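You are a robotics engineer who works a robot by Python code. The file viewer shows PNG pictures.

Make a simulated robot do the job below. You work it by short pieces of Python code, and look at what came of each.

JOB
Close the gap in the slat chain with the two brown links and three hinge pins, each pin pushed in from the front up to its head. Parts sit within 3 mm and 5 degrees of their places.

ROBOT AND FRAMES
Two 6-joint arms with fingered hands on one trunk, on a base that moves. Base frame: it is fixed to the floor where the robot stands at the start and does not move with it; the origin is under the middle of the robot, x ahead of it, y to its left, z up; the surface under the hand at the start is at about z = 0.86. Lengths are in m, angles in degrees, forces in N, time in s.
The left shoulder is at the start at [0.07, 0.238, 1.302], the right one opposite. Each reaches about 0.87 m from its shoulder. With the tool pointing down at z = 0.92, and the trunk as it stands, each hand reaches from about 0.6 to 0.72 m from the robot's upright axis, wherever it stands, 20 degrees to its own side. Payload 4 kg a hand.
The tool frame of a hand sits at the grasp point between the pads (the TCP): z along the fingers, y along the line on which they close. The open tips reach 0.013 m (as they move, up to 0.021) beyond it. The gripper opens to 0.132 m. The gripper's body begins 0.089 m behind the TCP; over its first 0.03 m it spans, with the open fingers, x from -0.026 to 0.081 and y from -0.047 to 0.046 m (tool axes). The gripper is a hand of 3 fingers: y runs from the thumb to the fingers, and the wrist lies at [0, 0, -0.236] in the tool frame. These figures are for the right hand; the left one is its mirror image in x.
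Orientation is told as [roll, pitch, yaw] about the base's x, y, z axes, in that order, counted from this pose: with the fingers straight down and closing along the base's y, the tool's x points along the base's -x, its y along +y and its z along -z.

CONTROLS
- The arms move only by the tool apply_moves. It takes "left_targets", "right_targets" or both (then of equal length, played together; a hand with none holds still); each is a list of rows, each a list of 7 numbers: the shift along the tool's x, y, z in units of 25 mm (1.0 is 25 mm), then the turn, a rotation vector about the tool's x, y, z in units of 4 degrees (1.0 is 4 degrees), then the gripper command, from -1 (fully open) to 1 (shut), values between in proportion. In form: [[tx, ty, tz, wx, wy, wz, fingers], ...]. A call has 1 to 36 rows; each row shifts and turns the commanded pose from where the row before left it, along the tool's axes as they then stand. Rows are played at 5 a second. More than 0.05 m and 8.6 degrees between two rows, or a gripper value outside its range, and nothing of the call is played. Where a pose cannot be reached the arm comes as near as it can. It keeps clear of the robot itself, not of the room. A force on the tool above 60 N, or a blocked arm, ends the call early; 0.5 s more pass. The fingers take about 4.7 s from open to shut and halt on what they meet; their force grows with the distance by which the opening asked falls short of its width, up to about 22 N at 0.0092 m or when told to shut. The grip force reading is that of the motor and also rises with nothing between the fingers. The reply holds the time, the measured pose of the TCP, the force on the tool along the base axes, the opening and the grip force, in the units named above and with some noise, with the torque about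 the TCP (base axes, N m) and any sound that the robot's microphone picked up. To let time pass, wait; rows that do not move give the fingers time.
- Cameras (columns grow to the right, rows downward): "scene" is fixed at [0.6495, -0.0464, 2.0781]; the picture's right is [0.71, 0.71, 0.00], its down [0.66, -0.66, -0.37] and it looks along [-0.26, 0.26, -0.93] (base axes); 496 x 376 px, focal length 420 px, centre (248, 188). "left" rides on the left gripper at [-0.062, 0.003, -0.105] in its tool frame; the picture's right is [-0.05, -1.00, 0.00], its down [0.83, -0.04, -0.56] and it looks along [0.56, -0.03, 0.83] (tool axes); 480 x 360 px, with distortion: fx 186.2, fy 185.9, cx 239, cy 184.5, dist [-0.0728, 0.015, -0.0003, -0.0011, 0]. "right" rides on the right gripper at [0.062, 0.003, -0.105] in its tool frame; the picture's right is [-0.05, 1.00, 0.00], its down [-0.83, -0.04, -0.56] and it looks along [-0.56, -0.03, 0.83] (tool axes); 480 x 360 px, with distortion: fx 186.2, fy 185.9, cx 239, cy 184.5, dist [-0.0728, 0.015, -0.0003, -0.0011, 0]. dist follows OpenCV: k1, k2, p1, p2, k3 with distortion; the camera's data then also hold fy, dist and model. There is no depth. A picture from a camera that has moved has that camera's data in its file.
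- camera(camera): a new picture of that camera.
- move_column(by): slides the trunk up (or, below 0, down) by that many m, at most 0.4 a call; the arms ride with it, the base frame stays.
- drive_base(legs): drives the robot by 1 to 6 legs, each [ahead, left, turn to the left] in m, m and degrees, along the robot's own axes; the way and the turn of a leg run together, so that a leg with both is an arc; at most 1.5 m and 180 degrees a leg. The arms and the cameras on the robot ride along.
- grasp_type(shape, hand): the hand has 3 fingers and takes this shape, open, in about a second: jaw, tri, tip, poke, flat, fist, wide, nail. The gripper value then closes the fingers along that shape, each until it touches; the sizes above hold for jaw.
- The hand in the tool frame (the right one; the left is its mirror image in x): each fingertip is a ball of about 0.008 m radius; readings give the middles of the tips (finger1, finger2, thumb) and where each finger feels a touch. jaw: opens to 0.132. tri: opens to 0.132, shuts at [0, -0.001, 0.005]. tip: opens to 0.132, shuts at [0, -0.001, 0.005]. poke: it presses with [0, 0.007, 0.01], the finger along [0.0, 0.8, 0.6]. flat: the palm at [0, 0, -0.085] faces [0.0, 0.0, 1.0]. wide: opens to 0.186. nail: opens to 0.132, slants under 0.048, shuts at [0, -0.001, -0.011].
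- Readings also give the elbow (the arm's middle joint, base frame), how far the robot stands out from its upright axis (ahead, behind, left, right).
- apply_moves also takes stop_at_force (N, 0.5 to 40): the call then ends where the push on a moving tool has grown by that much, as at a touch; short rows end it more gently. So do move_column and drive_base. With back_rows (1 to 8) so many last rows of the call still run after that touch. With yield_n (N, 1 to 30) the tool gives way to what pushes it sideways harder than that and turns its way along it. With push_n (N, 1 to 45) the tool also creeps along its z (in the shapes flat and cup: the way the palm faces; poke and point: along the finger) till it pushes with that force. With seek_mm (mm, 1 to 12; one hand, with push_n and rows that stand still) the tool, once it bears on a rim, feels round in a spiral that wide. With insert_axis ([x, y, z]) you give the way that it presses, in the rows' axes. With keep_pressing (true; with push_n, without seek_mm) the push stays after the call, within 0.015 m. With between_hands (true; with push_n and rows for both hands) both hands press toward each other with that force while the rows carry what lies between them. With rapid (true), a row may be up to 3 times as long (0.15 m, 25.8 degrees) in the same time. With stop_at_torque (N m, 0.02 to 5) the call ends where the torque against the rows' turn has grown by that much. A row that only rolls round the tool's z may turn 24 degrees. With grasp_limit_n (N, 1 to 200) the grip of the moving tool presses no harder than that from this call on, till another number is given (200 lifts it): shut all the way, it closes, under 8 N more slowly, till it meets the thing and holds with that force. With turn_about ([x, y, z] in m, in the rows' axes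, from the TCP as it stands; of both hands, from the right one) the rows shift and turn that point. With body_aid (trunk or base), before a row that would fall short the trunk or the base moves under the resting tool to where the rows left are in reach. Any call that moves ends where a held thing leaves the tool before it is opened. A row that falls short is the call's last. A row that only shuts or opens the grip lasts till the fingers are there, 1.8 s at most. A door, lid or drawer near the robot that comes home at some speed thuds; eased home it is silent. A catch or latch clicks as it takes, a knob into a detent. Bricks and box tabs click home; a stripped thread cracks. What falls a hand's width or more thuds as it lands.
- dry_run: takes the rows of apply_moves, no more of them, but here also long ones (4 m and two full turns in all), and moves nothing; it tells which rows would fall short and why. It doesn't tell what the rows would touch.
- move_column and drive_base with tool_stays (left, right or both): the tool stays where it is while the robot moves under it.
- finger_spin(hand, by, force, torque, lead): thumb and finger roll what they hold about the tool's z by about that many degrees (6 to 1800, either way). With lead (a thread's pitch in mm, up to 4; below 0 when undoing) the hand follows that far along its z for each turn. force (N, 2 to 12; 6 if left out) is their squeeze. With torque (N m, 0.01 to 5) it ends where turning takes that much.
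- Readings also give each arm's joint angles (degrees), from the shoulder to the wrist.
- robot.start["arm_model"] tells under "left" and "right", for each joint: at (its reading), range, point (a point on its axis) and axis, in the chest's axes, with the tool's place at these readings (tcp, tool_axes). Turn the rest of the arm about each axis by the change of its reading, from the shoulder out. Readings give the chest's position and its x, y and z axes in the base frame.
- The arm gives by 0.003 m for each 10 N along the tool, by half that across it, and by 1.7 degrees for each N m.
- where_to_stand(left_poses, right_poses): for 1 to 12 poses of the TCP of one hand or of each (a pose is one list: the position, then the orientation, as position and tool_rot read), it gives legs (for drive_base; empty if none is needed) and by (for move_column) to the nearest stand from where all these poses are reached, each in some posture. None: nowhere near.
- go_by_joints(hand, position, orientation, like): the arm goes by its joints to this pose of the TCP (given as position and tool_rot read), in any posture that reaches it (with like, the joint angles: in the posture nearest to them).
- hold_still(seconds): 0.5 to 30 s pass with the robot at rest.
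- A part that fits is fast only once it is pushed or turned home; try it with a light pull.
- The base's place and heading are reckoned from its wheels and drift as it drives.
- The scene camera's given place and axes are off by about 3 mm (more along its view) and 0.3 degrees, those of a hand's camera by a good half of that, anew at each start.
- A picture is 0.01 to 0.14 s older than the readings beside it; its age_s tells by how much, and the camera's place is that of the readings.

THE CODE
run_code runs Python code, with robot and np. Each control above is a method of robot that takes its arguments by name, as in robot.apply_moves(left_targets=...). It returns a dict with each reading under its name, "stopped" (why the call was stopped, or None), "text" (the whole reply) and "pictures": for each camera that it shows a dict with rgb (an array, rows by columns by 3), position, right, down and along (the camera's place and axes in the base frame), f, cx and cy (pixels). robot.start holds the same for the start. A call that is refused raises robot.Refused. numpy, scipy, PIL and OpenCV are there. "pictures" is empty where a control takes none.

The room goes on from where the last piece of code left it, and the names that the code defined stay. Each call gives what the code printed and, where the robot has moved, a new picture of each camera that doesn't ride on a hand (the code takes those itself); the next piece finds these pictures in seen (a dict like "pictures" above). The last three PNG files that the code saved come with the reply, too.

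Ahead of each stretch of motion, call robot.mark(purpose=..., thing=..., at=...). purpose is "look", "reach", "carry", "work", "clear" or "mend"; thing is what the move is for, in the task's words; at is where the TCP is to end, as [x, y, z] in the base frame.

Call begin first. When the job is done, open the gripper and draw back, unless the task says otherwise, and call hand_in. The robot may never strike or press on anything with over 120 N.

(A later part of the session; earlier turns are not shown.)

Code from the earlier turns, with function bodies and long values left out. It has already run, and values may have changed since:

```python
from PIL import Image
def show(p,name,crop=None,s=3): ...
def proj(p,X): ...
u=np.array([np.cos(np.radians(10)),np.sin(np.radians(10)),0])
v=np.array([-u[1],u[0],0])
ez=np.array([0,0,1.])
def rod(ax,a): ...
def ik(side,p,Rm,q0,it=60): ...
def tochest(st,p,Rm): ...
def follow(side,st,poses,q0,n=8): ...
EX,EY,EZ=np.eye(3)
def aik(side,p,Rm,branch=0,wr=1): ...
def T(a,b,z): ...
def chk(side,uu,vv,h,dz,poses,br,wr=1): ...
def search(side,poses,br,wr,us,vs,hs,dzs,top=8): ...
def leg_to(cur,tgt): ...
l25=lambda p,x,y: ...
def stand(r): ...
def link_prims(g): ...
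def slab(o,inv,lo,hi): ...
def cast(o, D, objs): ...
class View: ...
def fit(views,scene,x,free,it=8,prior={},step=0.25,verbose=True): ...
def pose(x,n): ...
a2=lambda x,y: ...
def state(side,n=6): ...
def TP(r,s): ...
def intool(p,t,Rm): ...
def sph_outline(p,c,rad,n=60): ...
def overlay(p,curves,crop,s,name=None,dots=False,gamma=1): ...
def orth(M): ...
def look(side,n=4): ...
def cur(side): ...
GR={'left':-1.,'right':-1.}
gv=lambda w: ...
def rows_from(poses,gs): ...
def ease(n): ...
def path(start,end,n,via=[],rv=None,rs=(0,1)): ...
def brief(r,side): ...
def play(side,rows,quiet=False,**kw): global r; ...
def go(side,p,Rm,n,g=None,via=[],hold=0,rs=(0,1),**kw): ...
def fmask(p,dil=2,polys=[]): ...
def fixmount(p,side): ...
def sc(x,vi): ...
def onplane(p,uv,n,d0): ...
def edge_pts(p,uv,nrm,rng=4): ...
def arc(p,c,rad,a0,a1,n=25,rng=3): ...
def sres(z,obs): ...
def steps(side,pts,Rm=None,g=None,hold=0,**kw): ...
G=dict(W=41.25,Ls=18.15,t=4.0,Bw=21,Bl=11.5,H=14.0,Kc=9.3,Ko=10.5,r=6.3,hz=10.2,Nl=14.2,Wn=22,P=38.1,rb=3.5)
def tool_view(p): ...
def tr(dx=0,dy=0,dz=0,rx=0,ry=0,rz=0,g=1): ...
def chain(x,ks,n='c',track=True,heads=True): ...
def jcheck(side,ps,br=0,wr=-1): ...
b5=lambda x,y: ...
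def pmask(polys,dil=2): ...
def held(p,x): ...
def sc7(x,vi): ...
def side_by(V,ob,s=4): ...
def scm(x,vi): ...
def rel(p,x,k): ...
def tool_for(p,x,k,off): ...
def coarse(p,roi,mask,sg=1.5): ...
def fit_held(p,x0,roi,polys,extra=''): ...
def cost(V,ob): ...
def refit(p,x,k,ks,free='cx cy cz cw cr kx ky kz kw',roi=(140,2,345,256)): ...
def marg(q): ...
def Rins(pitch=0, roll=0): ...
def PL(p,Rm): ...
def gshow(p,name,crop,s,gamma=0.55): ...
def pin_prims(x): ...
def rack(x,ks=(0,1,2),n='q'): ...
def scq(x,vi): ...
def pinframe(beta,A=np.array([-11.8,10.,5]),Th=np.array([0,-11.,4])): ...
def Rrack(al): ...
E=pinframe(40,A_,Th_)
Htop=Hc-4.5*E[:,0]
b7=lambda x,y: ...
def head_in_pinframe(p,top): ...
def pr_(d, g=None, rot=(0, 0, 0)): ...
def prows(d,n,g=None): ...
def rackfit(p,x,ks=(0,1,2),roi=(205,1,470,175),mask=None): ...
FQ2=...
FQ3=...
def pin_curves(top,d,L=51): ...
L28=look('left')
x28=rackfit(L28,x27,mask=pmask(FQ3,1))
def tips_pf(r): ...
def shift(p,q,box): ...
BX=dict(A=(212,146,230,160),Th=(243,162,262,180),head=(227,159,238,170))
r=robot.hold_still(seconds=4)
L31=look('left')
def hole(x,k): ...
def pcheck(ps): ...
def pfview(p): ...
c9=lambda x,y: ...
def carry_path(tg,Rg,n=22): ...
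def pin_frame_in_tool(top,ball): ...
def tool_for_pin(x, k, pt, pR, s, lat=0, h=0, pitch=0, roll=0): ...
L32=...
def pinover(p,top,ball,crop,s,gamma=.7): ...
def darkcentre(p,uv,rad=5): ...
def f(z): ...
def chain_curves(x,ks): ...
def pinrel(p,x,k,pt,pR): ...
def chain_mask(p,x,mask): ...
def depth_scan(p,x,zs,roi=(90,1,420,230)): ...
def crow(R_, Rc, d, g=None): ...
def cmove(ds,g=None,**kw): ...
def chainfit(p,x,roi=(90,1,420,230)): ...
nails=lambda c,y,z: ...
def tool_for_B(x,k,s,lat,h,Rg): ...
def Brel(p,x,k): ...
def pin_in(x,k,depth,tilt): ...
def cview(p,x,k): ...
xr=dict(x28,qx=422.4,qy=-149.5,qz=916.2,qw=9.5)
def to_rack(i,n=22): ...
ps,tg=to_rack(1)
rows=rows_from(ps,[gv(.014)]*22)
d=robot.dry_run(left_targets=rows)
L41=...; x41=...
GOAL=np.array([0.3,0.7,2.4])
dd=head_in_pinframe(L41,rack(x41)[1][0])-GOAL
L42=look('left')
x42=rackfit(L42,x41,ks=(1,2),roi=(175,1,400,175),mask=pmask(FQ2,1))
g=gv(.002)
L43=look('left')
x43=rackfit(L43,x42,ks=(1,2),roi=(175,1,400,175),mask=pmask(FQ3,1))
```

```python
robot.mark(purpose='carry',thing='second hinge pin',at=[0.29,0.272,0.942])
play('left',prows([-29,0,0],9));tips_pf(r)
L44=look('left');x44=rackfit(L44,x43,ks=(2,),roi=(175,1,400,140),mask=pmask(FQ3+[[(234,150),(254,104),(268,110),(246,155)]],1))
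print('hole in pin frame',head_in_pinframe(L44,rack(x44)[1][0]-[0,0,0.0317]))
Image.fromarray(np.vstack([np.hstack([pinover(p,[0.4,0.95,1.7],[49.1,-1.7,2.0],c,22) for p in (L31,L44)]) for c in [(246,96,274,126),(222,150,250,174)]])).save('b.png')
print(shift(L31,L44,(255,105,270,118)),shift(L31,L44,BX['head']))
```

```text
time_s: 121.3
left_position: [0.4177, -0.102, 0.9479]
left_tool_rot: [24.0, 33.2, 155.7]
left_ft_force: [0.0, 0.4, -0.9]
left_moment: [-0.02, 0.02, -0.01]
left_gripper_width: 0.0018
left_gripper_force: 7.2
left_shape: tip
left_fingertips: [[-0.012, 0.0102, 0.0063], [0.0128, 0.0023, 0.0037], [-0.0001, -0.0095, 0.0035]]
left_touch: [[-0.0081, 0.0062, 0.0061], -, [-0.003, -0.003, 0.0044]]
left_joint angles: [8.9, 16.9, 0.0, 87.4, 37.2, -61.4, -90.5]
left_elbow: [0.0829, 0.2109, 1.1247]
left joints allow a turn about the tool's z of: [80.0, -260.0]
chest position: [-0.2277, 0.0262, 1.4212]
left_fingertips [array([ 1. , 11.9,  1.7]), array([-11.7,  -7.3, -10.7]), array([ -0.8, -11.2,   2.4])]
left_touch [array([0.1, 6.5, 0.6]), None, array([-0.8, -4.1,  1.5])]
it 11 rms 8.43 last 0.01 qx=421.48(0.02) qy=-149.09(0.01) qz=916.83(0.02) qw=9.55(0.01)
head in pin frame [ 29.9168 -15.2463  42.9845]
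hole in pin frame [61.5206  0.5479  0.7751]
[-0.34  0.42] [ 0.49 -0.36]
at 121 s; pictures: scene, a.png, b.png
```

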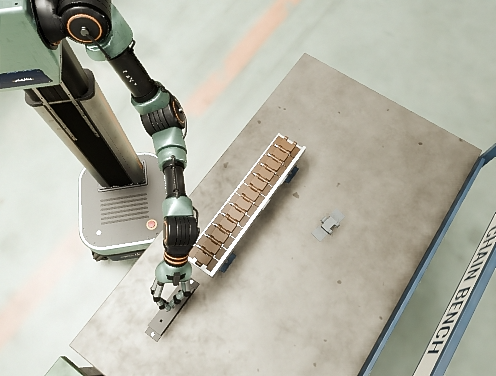

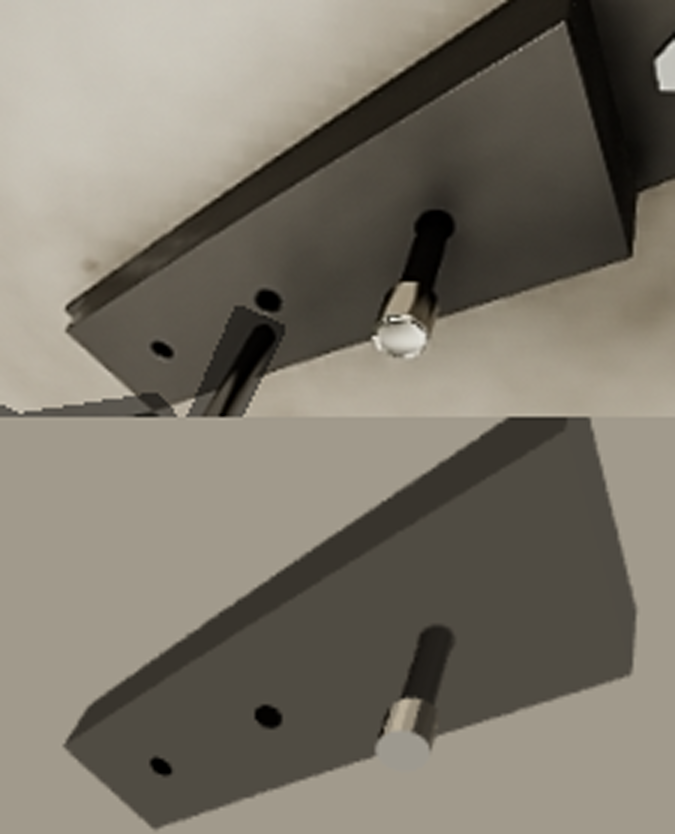

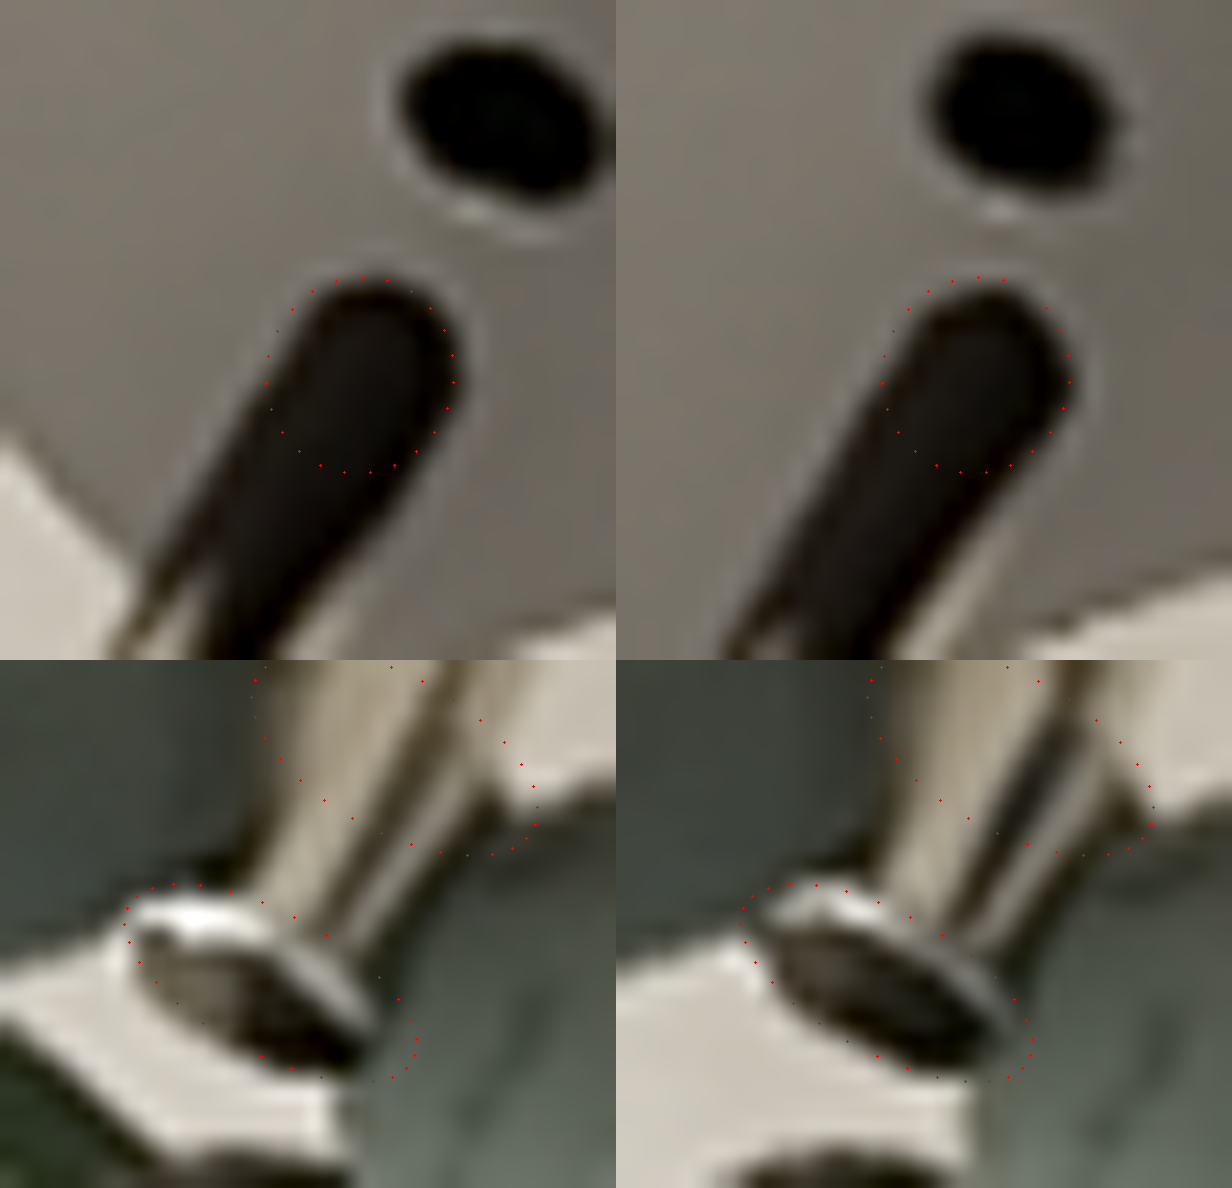

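```python
TOP2,BALL2=[0.8,0.75,1.7],[49.5,-1.85,0.9]
pt,pR=pin_frame_in_tool(np.array(TOP2),BALL2)
xc=dict(G,cx=354.4,cy=248.9,cz=929.8,cw=9.85,cr=0,cp=0)
tg,Rg=tool_for_pin(xc,1,pt,pR,-24,0,3,pitch=0.5)
rows=rows_from(carry_path(tg,Rg),[g]*22);d=robot.dry_run(left_targets=rows);print(d['text'])
KI=[-4.5,-3.5,-2.5,-1.5,-.5,.5,1.5,2.5,3.5,4.5]
def chain_mask(p,x,mask):
    pc,Rc=pose(x,'c');o=[pc+Rc@np.array(a)/1000 for a in [(-50,b,-12) for b in np.linspace(-180,180,20)]+[(56,b,17) for b in np.linspace(180,-180,20)]]
    o=[a for a in o if (a-p['position'])@p['along']/np.linalg.norm(a-p['position'])>0.4]
    return mask&~pmask([proj(p,o)],4)
MP_=pmask(FQ3+[[(232,155),(258,106),(268,112),(244,160)]],2);MB_=pmask(FQ2+[[(228,175),(258,120),(272,126),(248,180)]],2)
if 'every row' in d['text']:
    play('left',rows);tips_pf(r)
    MI=MP_;L45=look('left',6);x45=chainfit(L45,xc);pinrel(L45,x45,1,pt,pR)
    overlay(L45,chain_curves(x45,(-1,0,1,2,3)),(175,5,345,175),7,'a.png',dots=True,gamma=.7)
    Image.fromarray(np.vstack([np.hstack([pinover(L32,[0.4,0.95,1.7],[49.1,-1.7,2.0],c,22),pinover(L45,TOP2,BALL2,c,22)]) for c in [(246,96,274,126),(222,150,250,174)]])).save('b.png')
```

```text
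every row is in reach
left fingertips at the last pose, as now bent (base frame): [[0.255, 0.281, 0.942], [0.247, 0.26, 0.931], [0.258, 0.258, 0.943]]
time_s: 126.4
left_position: [0.2517, 0.2652, 0.9418]
left_tool_rot: [-29.2, -43.0, 55.4]
left_ft_force: [-0.3, -0.3, 0.3]
left_moment: [-0.02, 0.01, 0.0]
left_gripper_width: 0.0023
left_gripper_force: 6.6
left_shape: tip
left_fingertips: [[-0.0123, 0.0104, 0.0049], [0.0128, 0.0023, 0.0037], [-0.0001, -0.0095, 0.0035]]
left_touch: [[-0.0082, 0.0051, 0.0048], -, [-0.0038, -0.0031, 0.005]]
left_joint angles: [-54.3, 34.4, 0.0, 124.7, -35.1, -62.2, -144.2]
left_elbow: [-0.0876, 0.4427, 1.2403]
left joints allow a turn about the tool's z of: [20.0, -310.0]
chest position: [-0.228, 0.0277, 1.4211]
left_fingertips [array([ 0.1, 12.2,  2.8]), array([-11.7,  -7.3, -10.7]), array([ -0.8, -11.2,   2.4])]
left_touch [array([-0.4,  5.5,  1.9]), None, array([ 0.2, -3.8,  1.7])]
it 2 rms 10.10 last 0.02 cx=353.76(0.01) cy=249.43(0.01) cz=929.95(0.01) cw=9.90(0.01) cr=0.12(0.01)
tip [-22.4204  -0.5517   2.27  ] headtop [-74.2169  -0.4783   2.8736] rpy [-0.1027  0.6677 -0.0812]
  tips [array([-71.1,  11.1,   3.9]), array([-81.7,  -9. ,  -9.5]), array([-70.7, -12.3,   3.6])] F [-0.3 -0.2  0.3]
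at 126 s; pictures: scene, a.png, b.png
```

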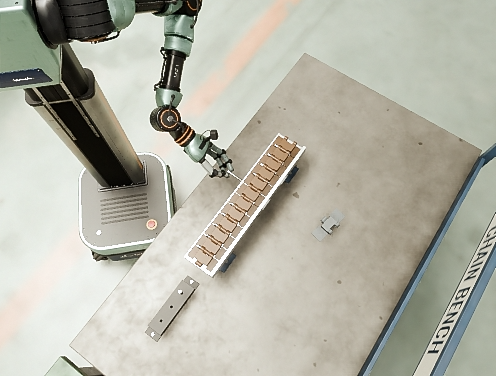

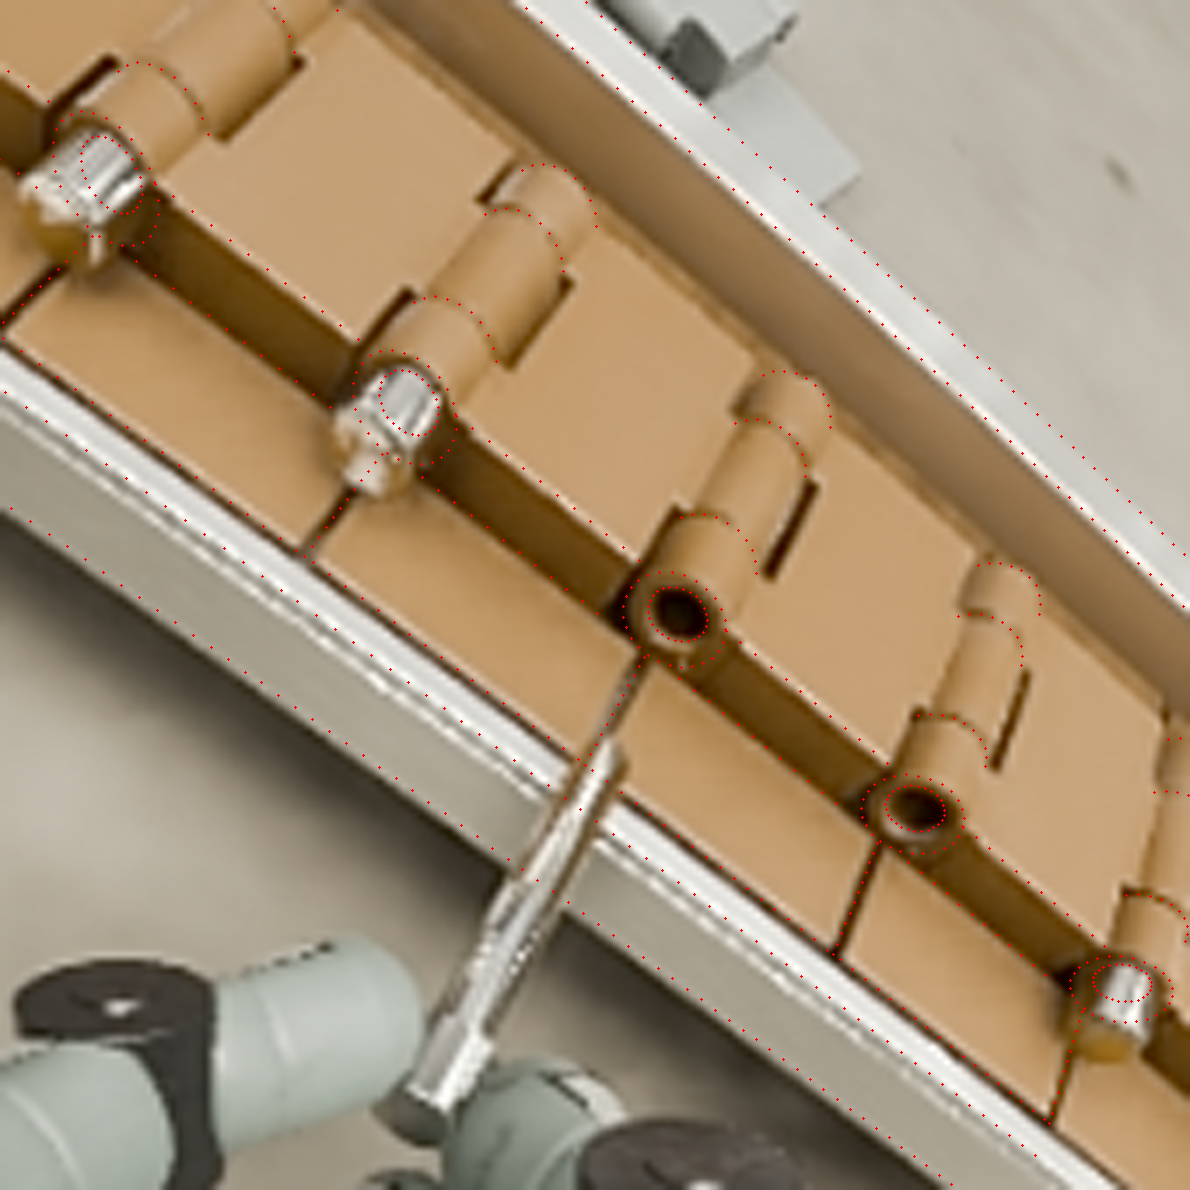

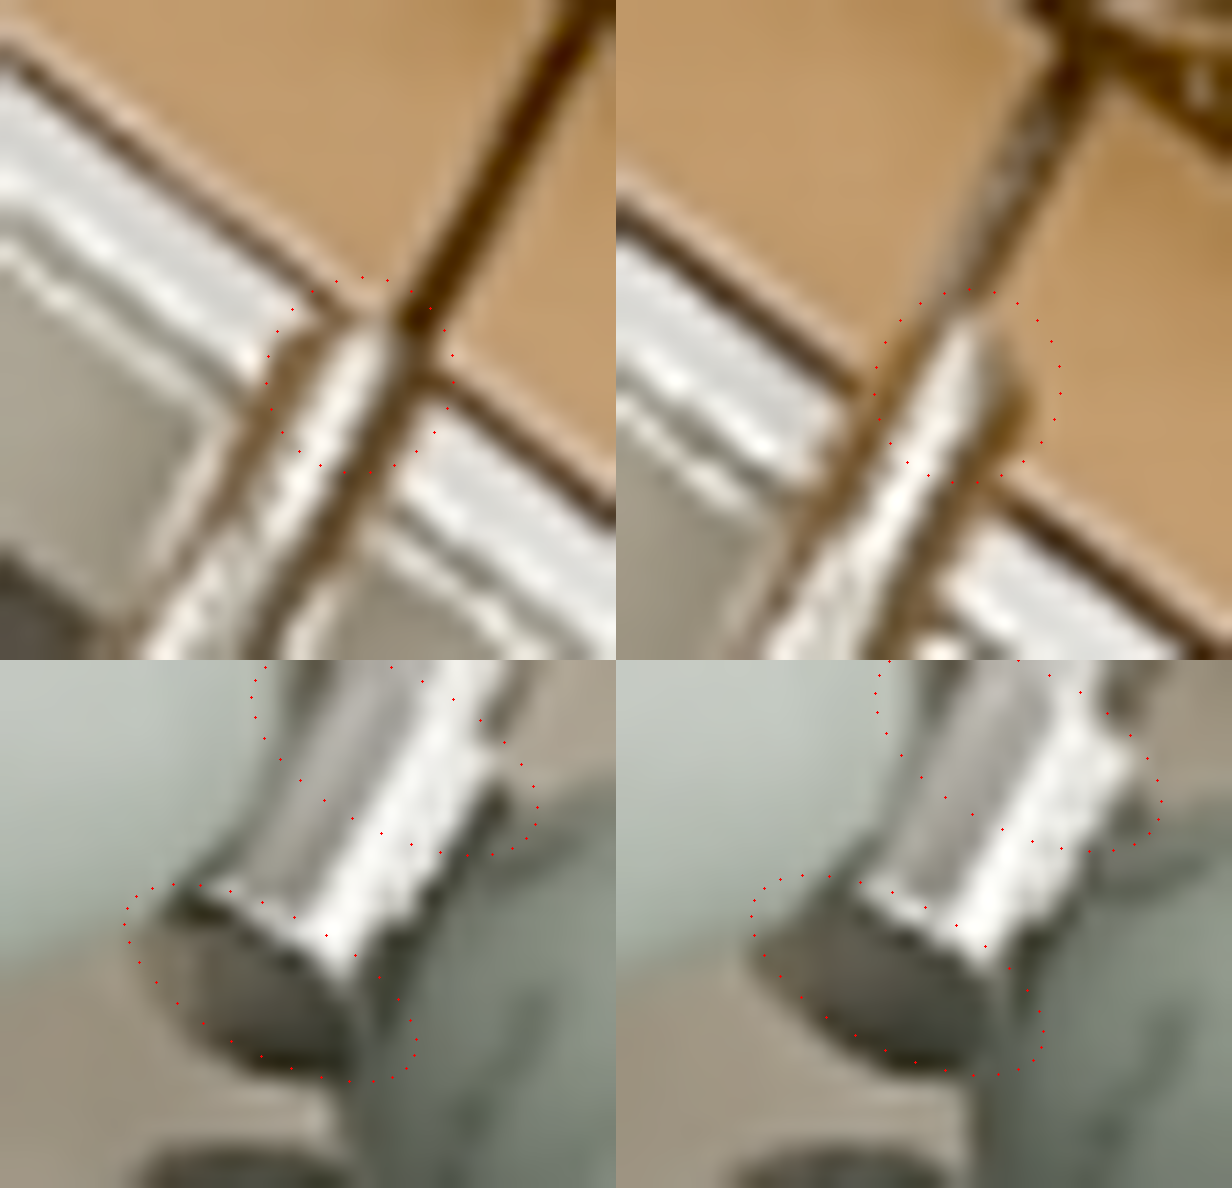

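```python
cmove([np.array([18.4,0.4,-1.6])*s for s in np.diff(ease(5))],quiet=True)
L46=look('left',6);x46=chainfit(L46,x45);pinrel(L46,x46,1,pt,pR)
overlay(L46,chain_curves(x46,(0,1,2)),(215,70,315,175),10,'a.png',dots=True,gamma=.7);
```

```text
it 7 rms 10.62 last 0.05 cx=354.16(0.01) cy=249.67(0.01) cz=929.26(0.01) cw=10.07(0.01) cr=0.21(0.01)
tip [-3.8583 -0.7647  0.4254] headtop [-55.6556  -0.5774   0.917 ] rpy [-0.1912  0.5438 -0.2072]
  tips [array([-52.5,  11. ,   2. ]), array([-63.2,  -9.1, -11.5]), array([-52.1, -12.4,   1.7])] F [-0.3 -0.7 -1.2]
at 128 s; pictures: scene, a.png
```

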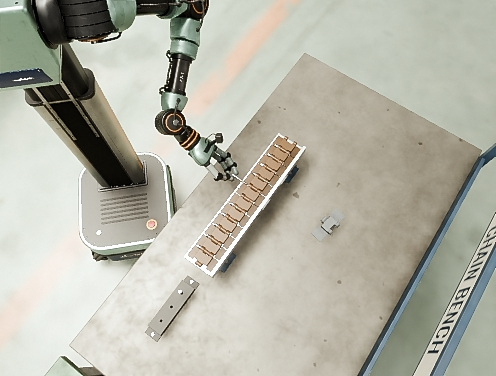

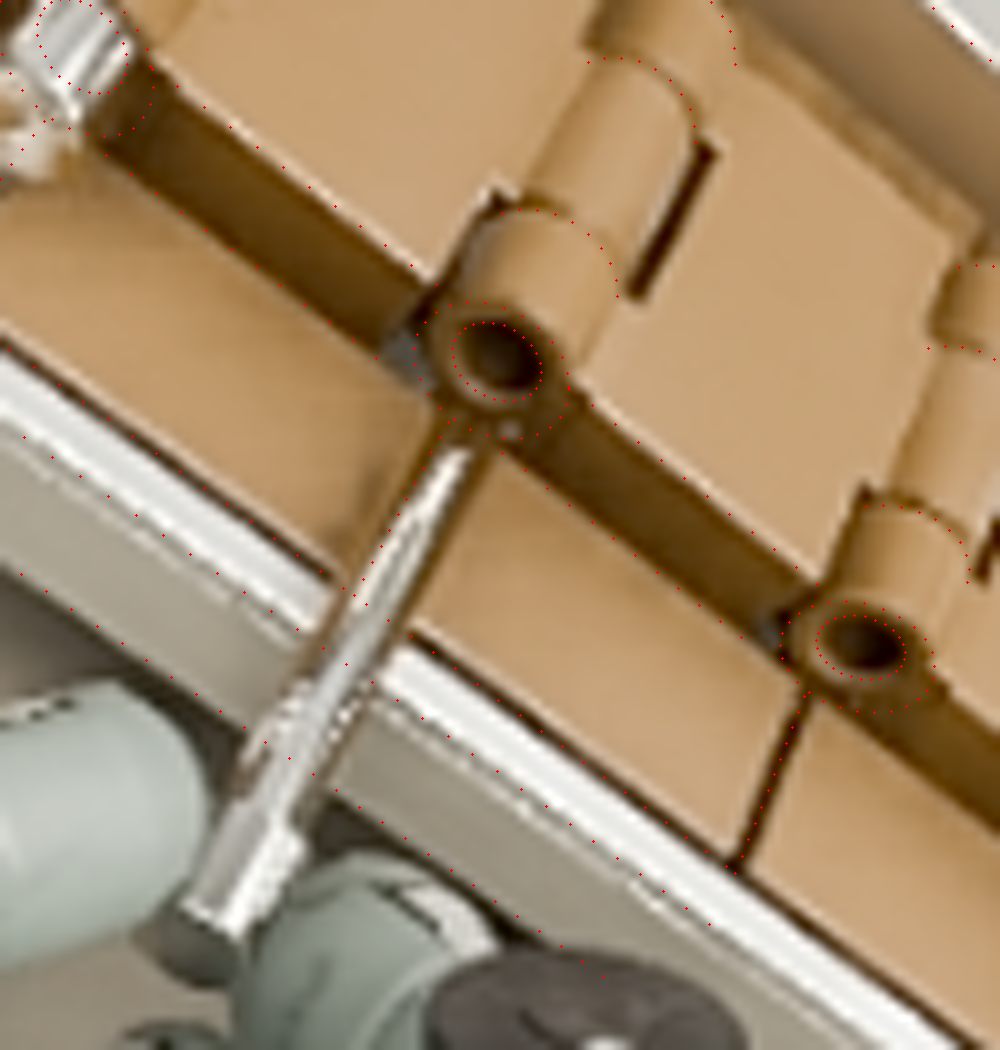

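```python
import inspect
MI=MP_
L=look('left',6); x=chainfit(L,x46); pinrel(L,x,1,pt,pR)
print({k:round(x[k],2) for k in 'cx cy cz cw cr'.split()})
show(L,'a.png',None,2)
show(L,'b.png',(200,60,330,190),7)
print(GR)
```

```text
it 4 rms 10.15 last 0.02 cx=354.31(0.01) cy=249.72(0.01) cz=929.18(0.01) cw=10.12(0.01) cr=0.22(0.01)
tip [-3.9847 -0.7625  0.5011] headtop [-55.7819  -0.5289   0.9925] rpy [-0.1969  0.5436 -0.2583]
  tips [array([-52.6,  11. ,   2. ]), array([-63.3,  -9. , -11.4]), array([-52.3, -12.3,   1.8])] F [-0.3 -0.7 -1.2]
{'cx': np.float64(354.31), 'cy': np.float64(249.72), 'cz': np.float64(929.18), 'cw': np.float64(10.12), 'cr': np.float64(0.22)}
{'left': 0.9696969696969697, 'right': -1.0}
at 128 s; pictures: a.png, b.png
```

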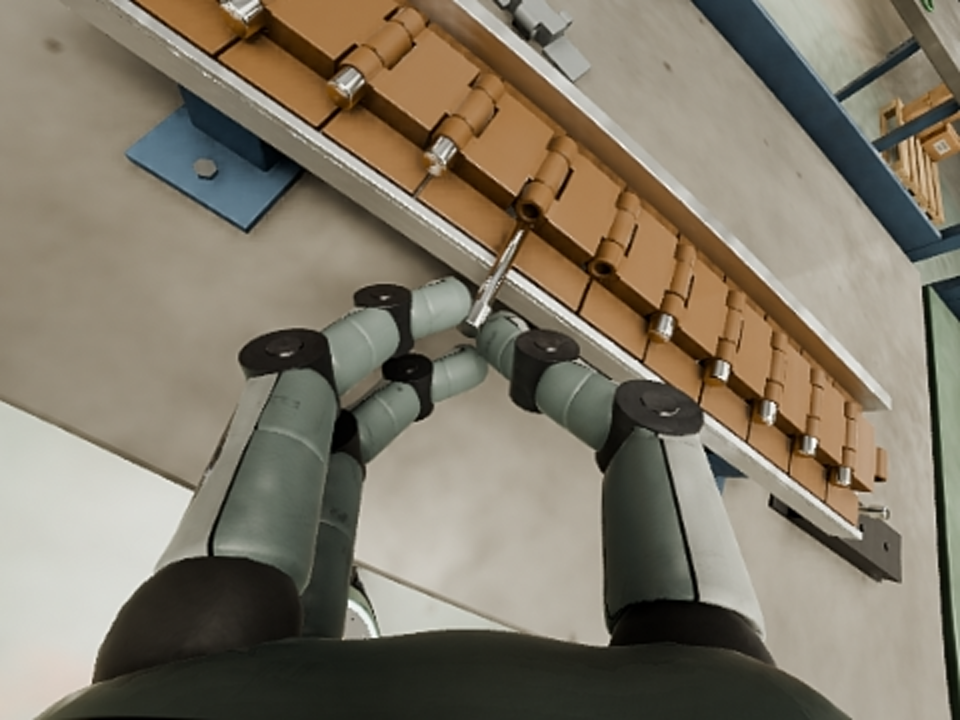

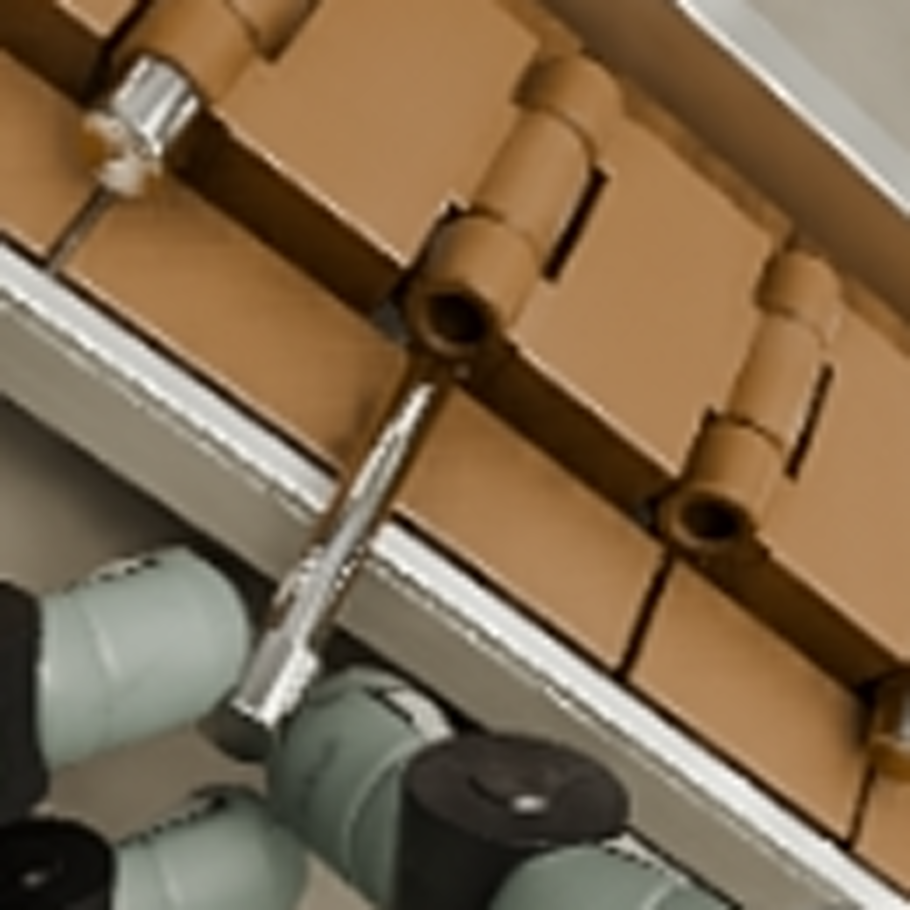

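```python
hp,Rc_=hole(x,1)
robot.mark(purpose='work',thing='second hinge pin',at=list(map(float,L['t']+Rc_@np.array([0.019,0.0005,0]))))
cmove([[2,0.35,0],[2,0.2,0],[2,0,0],[2,0,0],[2,0,0],[2,0,0]],stop_at_force=2.5)
L47=look('left',6); x47=chainfit(L47,x); pinrel(L47,x47,1,pt,pR)
print(shift(L,L47,BX['head']))
show(L47,'b.png',(200,60,330,190),7)
```

```text
time_s: 129.4
left_position: [0.2811, 0.2697, 0.94]
left_tool_rot: [-29.3, -43.0, 55.3]
left_ft_force: [0.2, 0.3, -0.7]
left_moment: [-0.01, 0.02, 0.0]
left_gripper_width: 0.0023
left_gripper_force: 7.4
left_shape: tip
left_fingertips: [[-0.0123, 0.0104, 0.0049], [0.0128, 0.0023, 0.0037], [-0.0001, -0.0095, 0.0035]]
left_touch: [[-0.0084, 0.0048, 0.0043], -, [-0.0031, -0.0039, 0.0047]]
left_joint angles: [-51.4, 40.0, 0.0, 122.0, -30.2, -62.7, -142.5]
left_elbow: [-0.0537, 0.4474, 1.247]
left joints allow a turn about the tool's z of: [30.0, -310.0]
chest position: [-0.2278, 0.0277, 1.4211]
it 7 rms 8.91 last 0.02 cx=354.17(0.01) cy=248.72(0.01) cz=930.29(0.01) cw=9.82(0.01) cr=0.08(0.01)
tip [ 7.7888 -0.6732  0.8035] headtop [-44.0088  -0.6113   1.2961] rpy [-0.1144  0.5448 -0.0685]
  tips [array([-40.9,  11. ,   2.4]), array([-51.5,  -9.1, -11.1]), array([-40.5, -12.4,   2.1])] F [ 0.2  0.3 -0.7]
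[0.03 0.02]
at 129 s; pictures: scene, b.png
```

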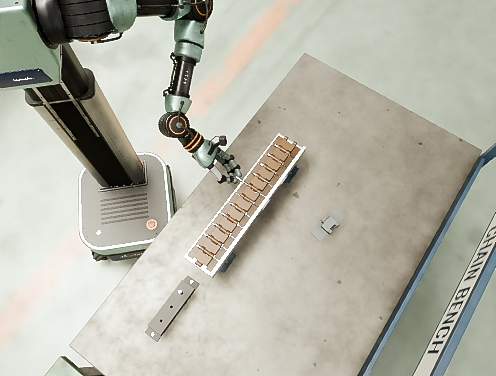

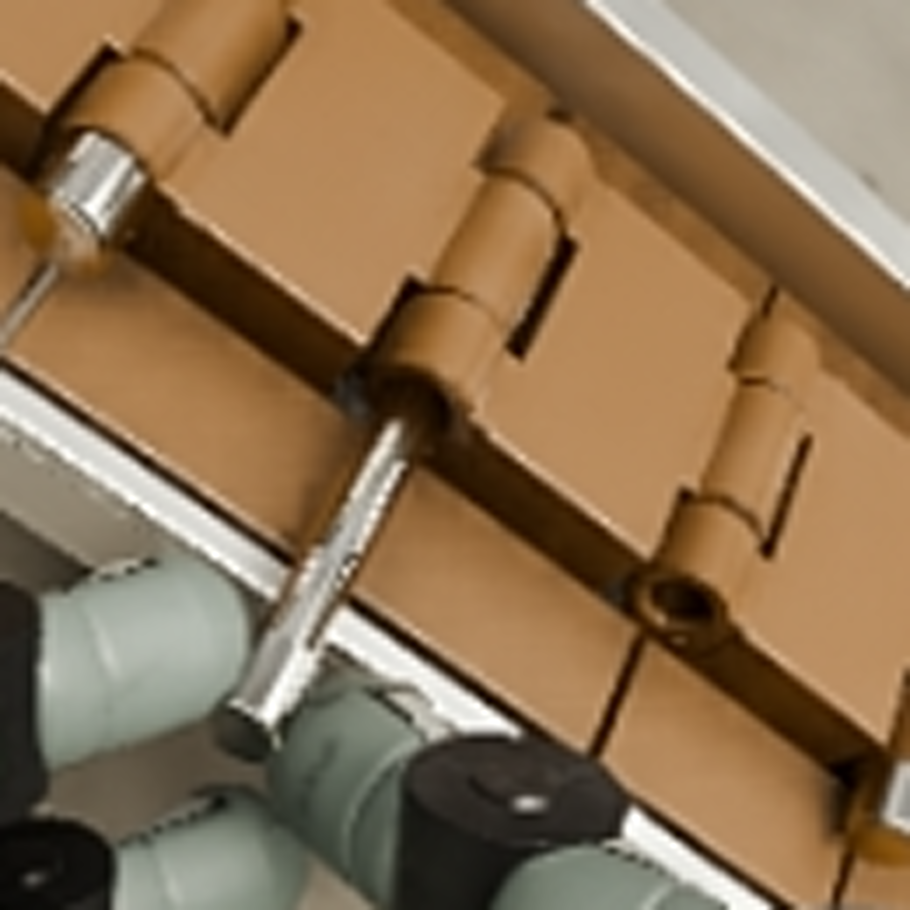

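```python
cmove([[2,0,0],[2,0,0],[1.7,0,0],[1.4,0,0]],stop_at_force=2.5)
L48=look('left',6); x48=chainfit(L48,x47); pinrel(L48,x48,1,pt,pR)
print(shift(L,L48,BX['head']))
show(L48,'b.png',(200,60,330,190),7)
```

```text
time_s: 130.5
left_position: [0.2877, 0.2725, 0.9391]
left_tool_rot: [-29.4, -43.0, 55.5]
left_ft_force: [-0.8, 0.0, -0.1]
left_moment: [-0.02, -0.03, -0.03]
left_gripper_width: 0.0023
left_gripper_force: 6.9
left_shape: tip
left_fingertips: [[-0.0123, 0.0104, 0.0049], [0.0128, 0.0023, 0.0037], [-0.0001, -0.0095, 0.0035]]
left_touch: [[-0.0085, 0.0052, 0.0045], -, [-0.0031, -0.0028, 0.004]]
left_joint angles: [-50.7, 41.1, 0.0, 121.3, -29.1, -62.7, -142.2]
left_elbow: [-0.0465, 0.445, 1.2456]
left joints allow a turn about the tool's z of: [30.0, -310.0]
chest position: [-0.2279, 0.0277, 1.4211]
it 7 rms 8.24 last 0.05 cx=355.62(0.01) cy=250.11(0.01) cz=930.11(0.01) cw=9.88(0.01) cr=0.17(0.01)
tip [14.9574 -0.413   0.1434] headtop [-36.8405  -0.3818   0.6103] rpy [-0.1197  0.5164 -0.0345]
  tips [array([-33.7,  11.2,   1.7]), array([-44.3,  -8.9, -11.8]), array([-33.3, -12.2,   1.4])] F [-0.8  0.1 -0.1]
[-0.15  0.36]
at 131 s; pictures: scene, b.png
```

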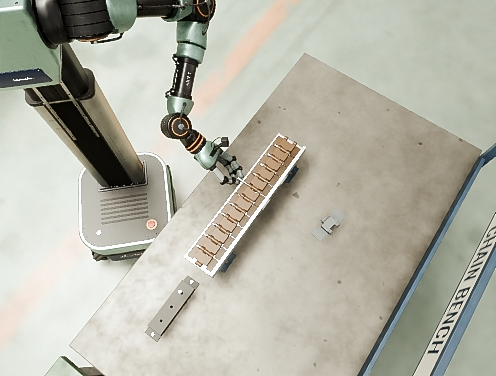

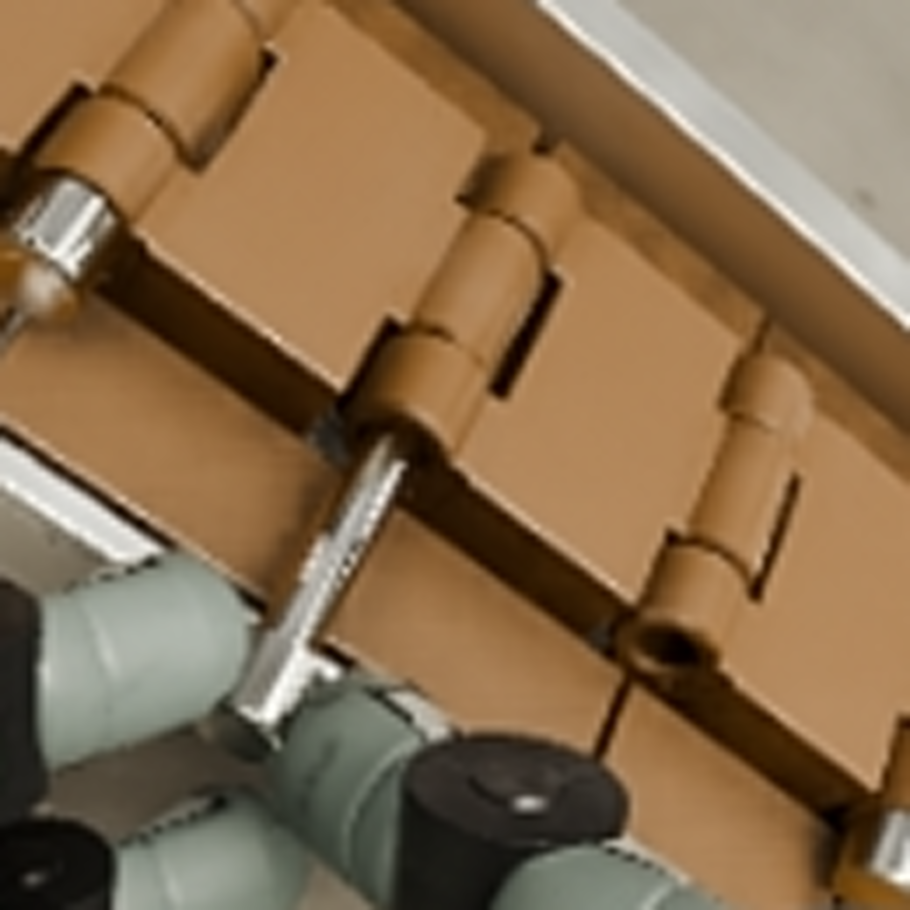

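```python
t_,R_=cur('left'); Rc=rod(EZ,np.radians(9.85))
Rg=Rc@rod(EY,np.radians(-12))@Rc.T@R_
robot.mark(purpose='work',thing='second hinge pin',at=list(map(float,tool_for_B(x48,1,-18,-1.5,3,Rg))))
cmove([[0,0,0]],g=gv(.014),quiet=True)
go('left',tool_for_B(x48,1,-51,-1.5,-1.5,Rg),Rg,5)
MI=MB_
L49=look('left',6); x49=chainfit(L49,x48); Brel(L49,x49,1)
overlay(L49,pin_in(x49,1,15,5),(200,60,350,210),6,'a.png',dots=True,gamma=.7)
show(L49,'b.png',(200,60,350,210),6)
```

```text
time_s: 133.2
left_position: [0.282, 0.2659, 0.9564]
left_tool_rot: [-43.0, -50.8, 65.6]
left_ft_force: [0.3, 0.2, 0.2]
left_moment: [0.0, 0.04, 0.02]
left_gripper_width: 0.0143
left_gripper_force: 0.2
left_shape: tip
left_fingertips: [[-0.0121, 0.0147, 0.0051], [0.0117, 0.0148, 0.0049], [0.0, -0.0158, 0.0036]]
left_joint angles: [-50.5, 28.4, 0.0, 119.0, -52.0, -58.6, -138.4]
left_elbow: [-0.1052, 0.4214, 1.219]
left joints allow a turn about the tool's z of: [30.0, -310.0]
chest position: [-0.2283, 0.0275, 1.4211]
it 4 rms 7.80 last 0.02 cx=354.85(0.01) cy=249.87(0.01) cz=929.47(0.01) cw=9.94(0.01) cr=0.19(0.01)
B [-52.   -2.1  -0.7] F [0.3 0.1 0.2] touch []
at 133 s; pictures: scene, a.png, b.png
```

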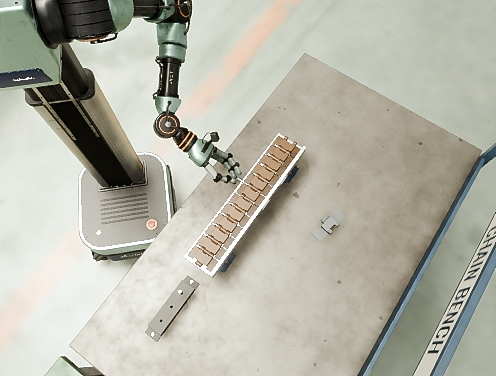

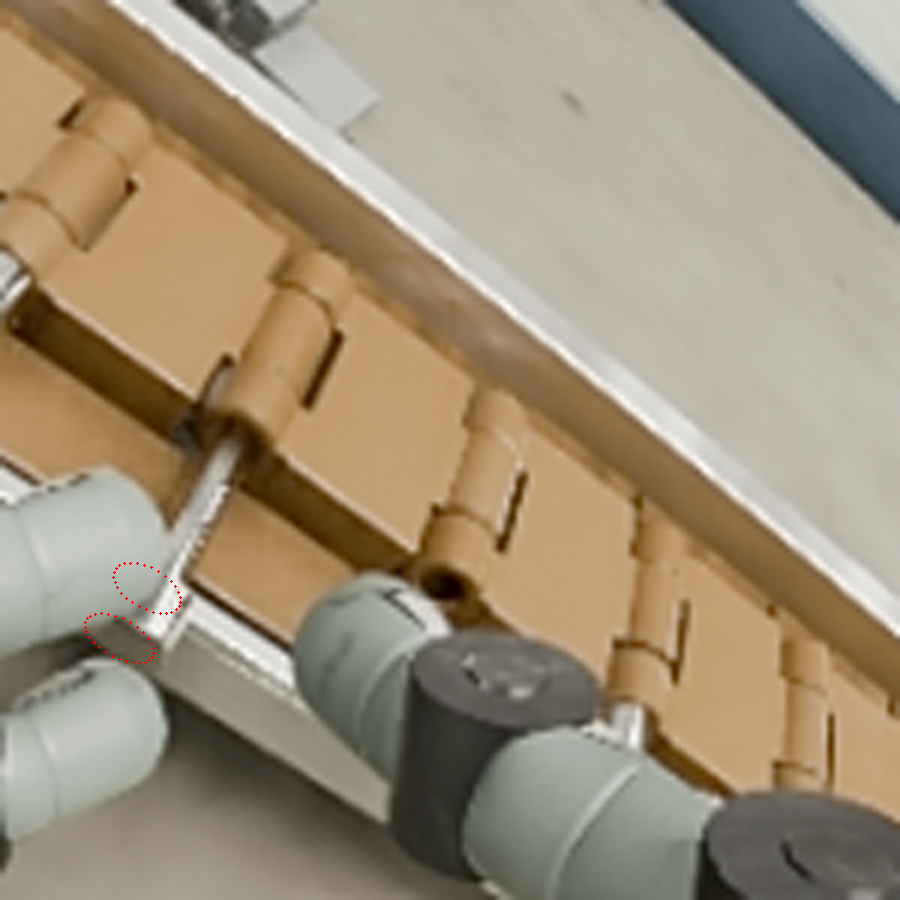

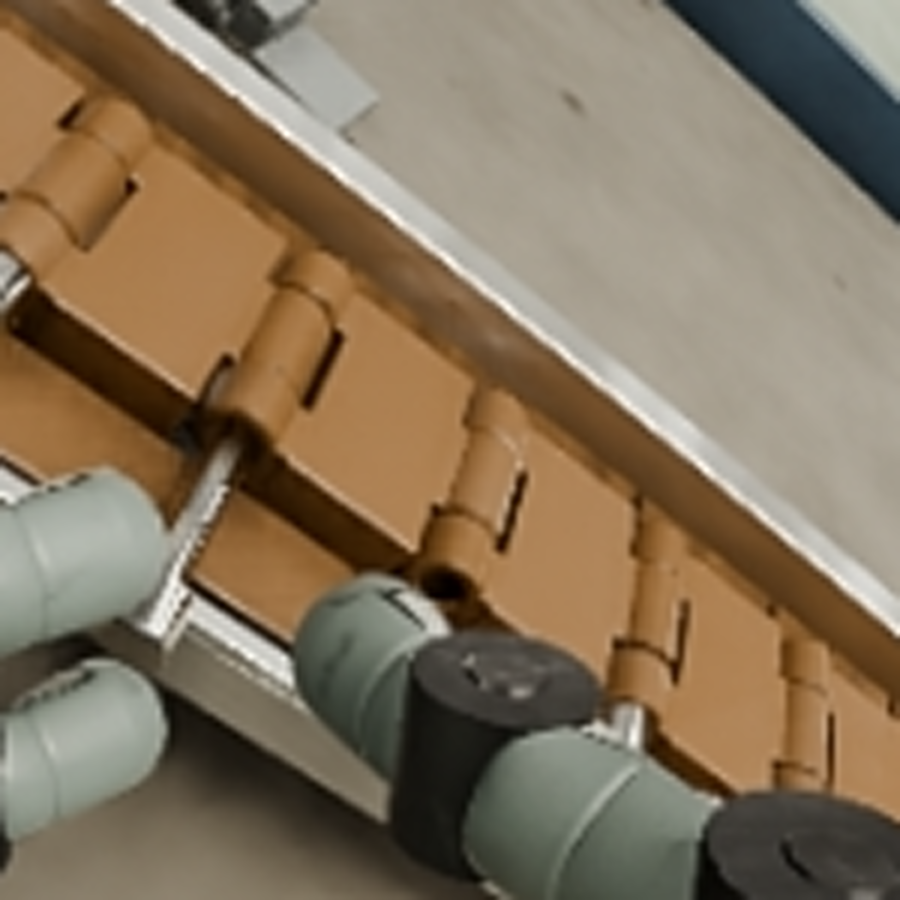

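```python
def pin_at(x,k,top,at0=(0,-0.5)):
    hp,Rc=hole(x,k);T=hp+Rc@np.array(top)/1000;P=hp+Rc@np.array([0,*at0])/1000;d=(P-T)/np.linalg.norm(P-T)
    return pin_curves(T,d)
L49=look('left',12)
ims=[]
for top in [(-36.8,-2,-3.7),(-36.8,-1,-4.5),(-36.8,-2.5,-2.5)]:
    ims.append(overlay(L49,pin_at(x49,1,top)[:2],(205,115,255,185),9,dots=True,gamma=.8))
Image.fromarray(np.hstack(ims)).save('a.png')
show(L49,'b.png',(195,110,265,195),12)
```

```text
at 133 s; pictures: a.png, b.png
```

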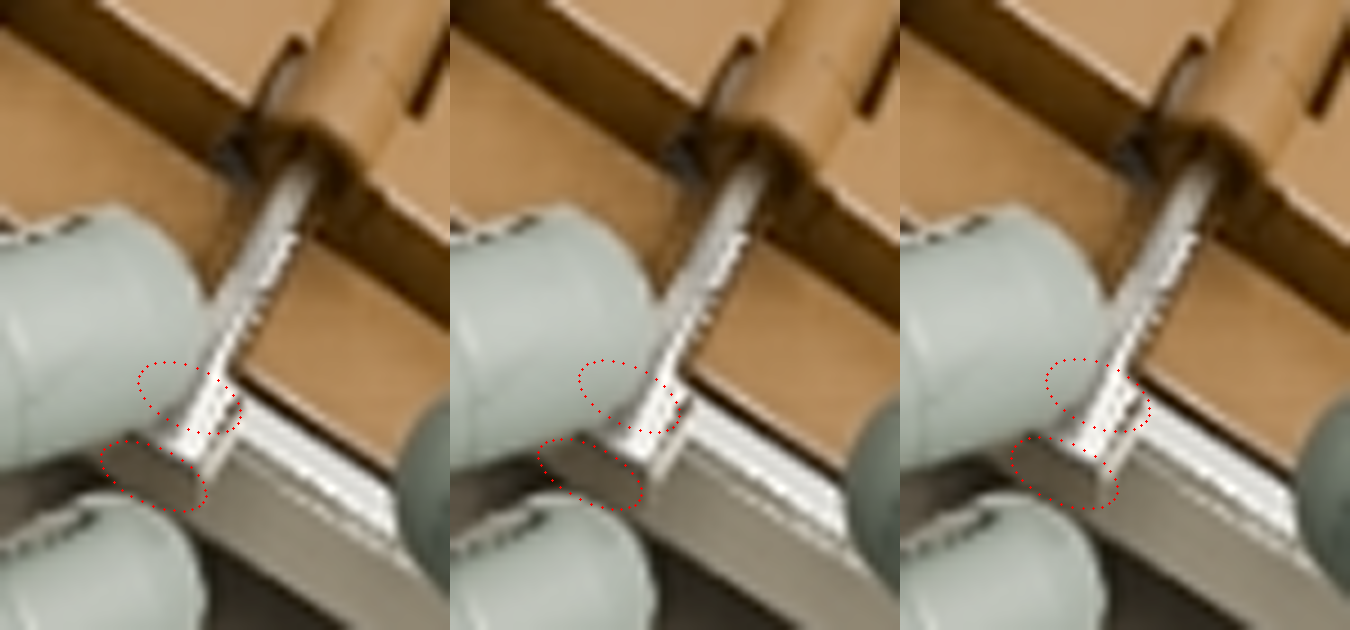

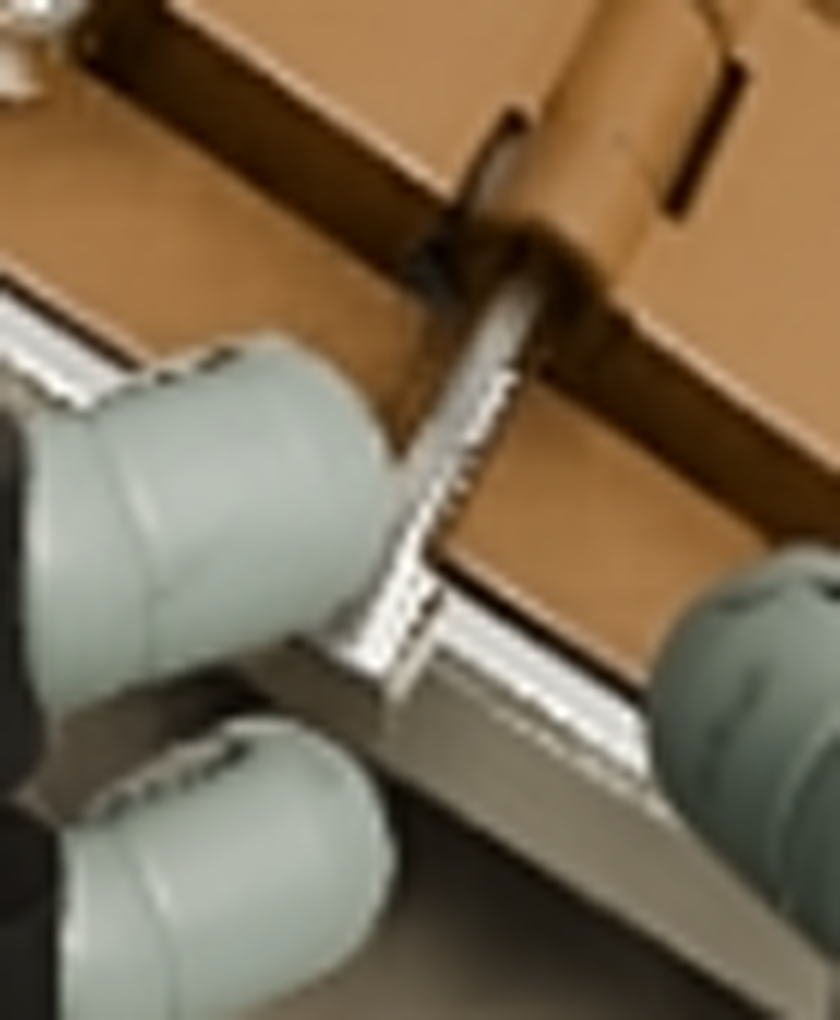

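```python
cmove([[2.5,0,-1.5],[2.3,0,-0.8],[1.5,0.3,1.4],[1.5,0.3,1.4],[1.6,0.2,1.2],[1.8,0,1.0],[2,0,0.7],[2,0,0.3]],stop_at_force=10)
L50=look('left',6); x50=chainfit(L50,x49); Brel(L50,x50,1)
overlay(L50,pin_in(x50,1,25,0),(200,60,350,210),6,'a.png',dots=True,gamma=.7)
```

```text
time_s: 135.1
left_position: [0.2966, 0.2699, 0.9602]
left_tool_rot: [-43.1, -50.8, 65.5]
left_ft_force: [-0.1, 0.0, 0.6]
left_moment: [0.01, -0.01, -0.01]
left_gripper_width: 0.0144
left_gripper_force: 0.0
left_shape: tip
left_fingertips: [[-0.0121, 0.0147, 0.0051], [0.0117, 0.0148, 0.0049], [0.0, -0.0158, 0.0036]]
left_joint angles: [-49.5, 31.9, 0.0, 118.7, -48.8, -59.9, -137.9]
left_elbow: [-0.0828, 0.4301, 1.2233]
left joints allow a turn about the tool's z of: [30.0, -310.0]
chest position: [-0.2281, 0.0277, 1.4211]
it 5 rms 6.38 last 0.02 cx=354.71(0.01) cy=249.58(0.01) cz=929.30(0.01) cw=10.01(0.01) cr=0.27(0.01)
B [-37.   -1.1   3.3] F [-0.1  0.   0.6] touch []
at 135 s; pictures: scene, a.png
```

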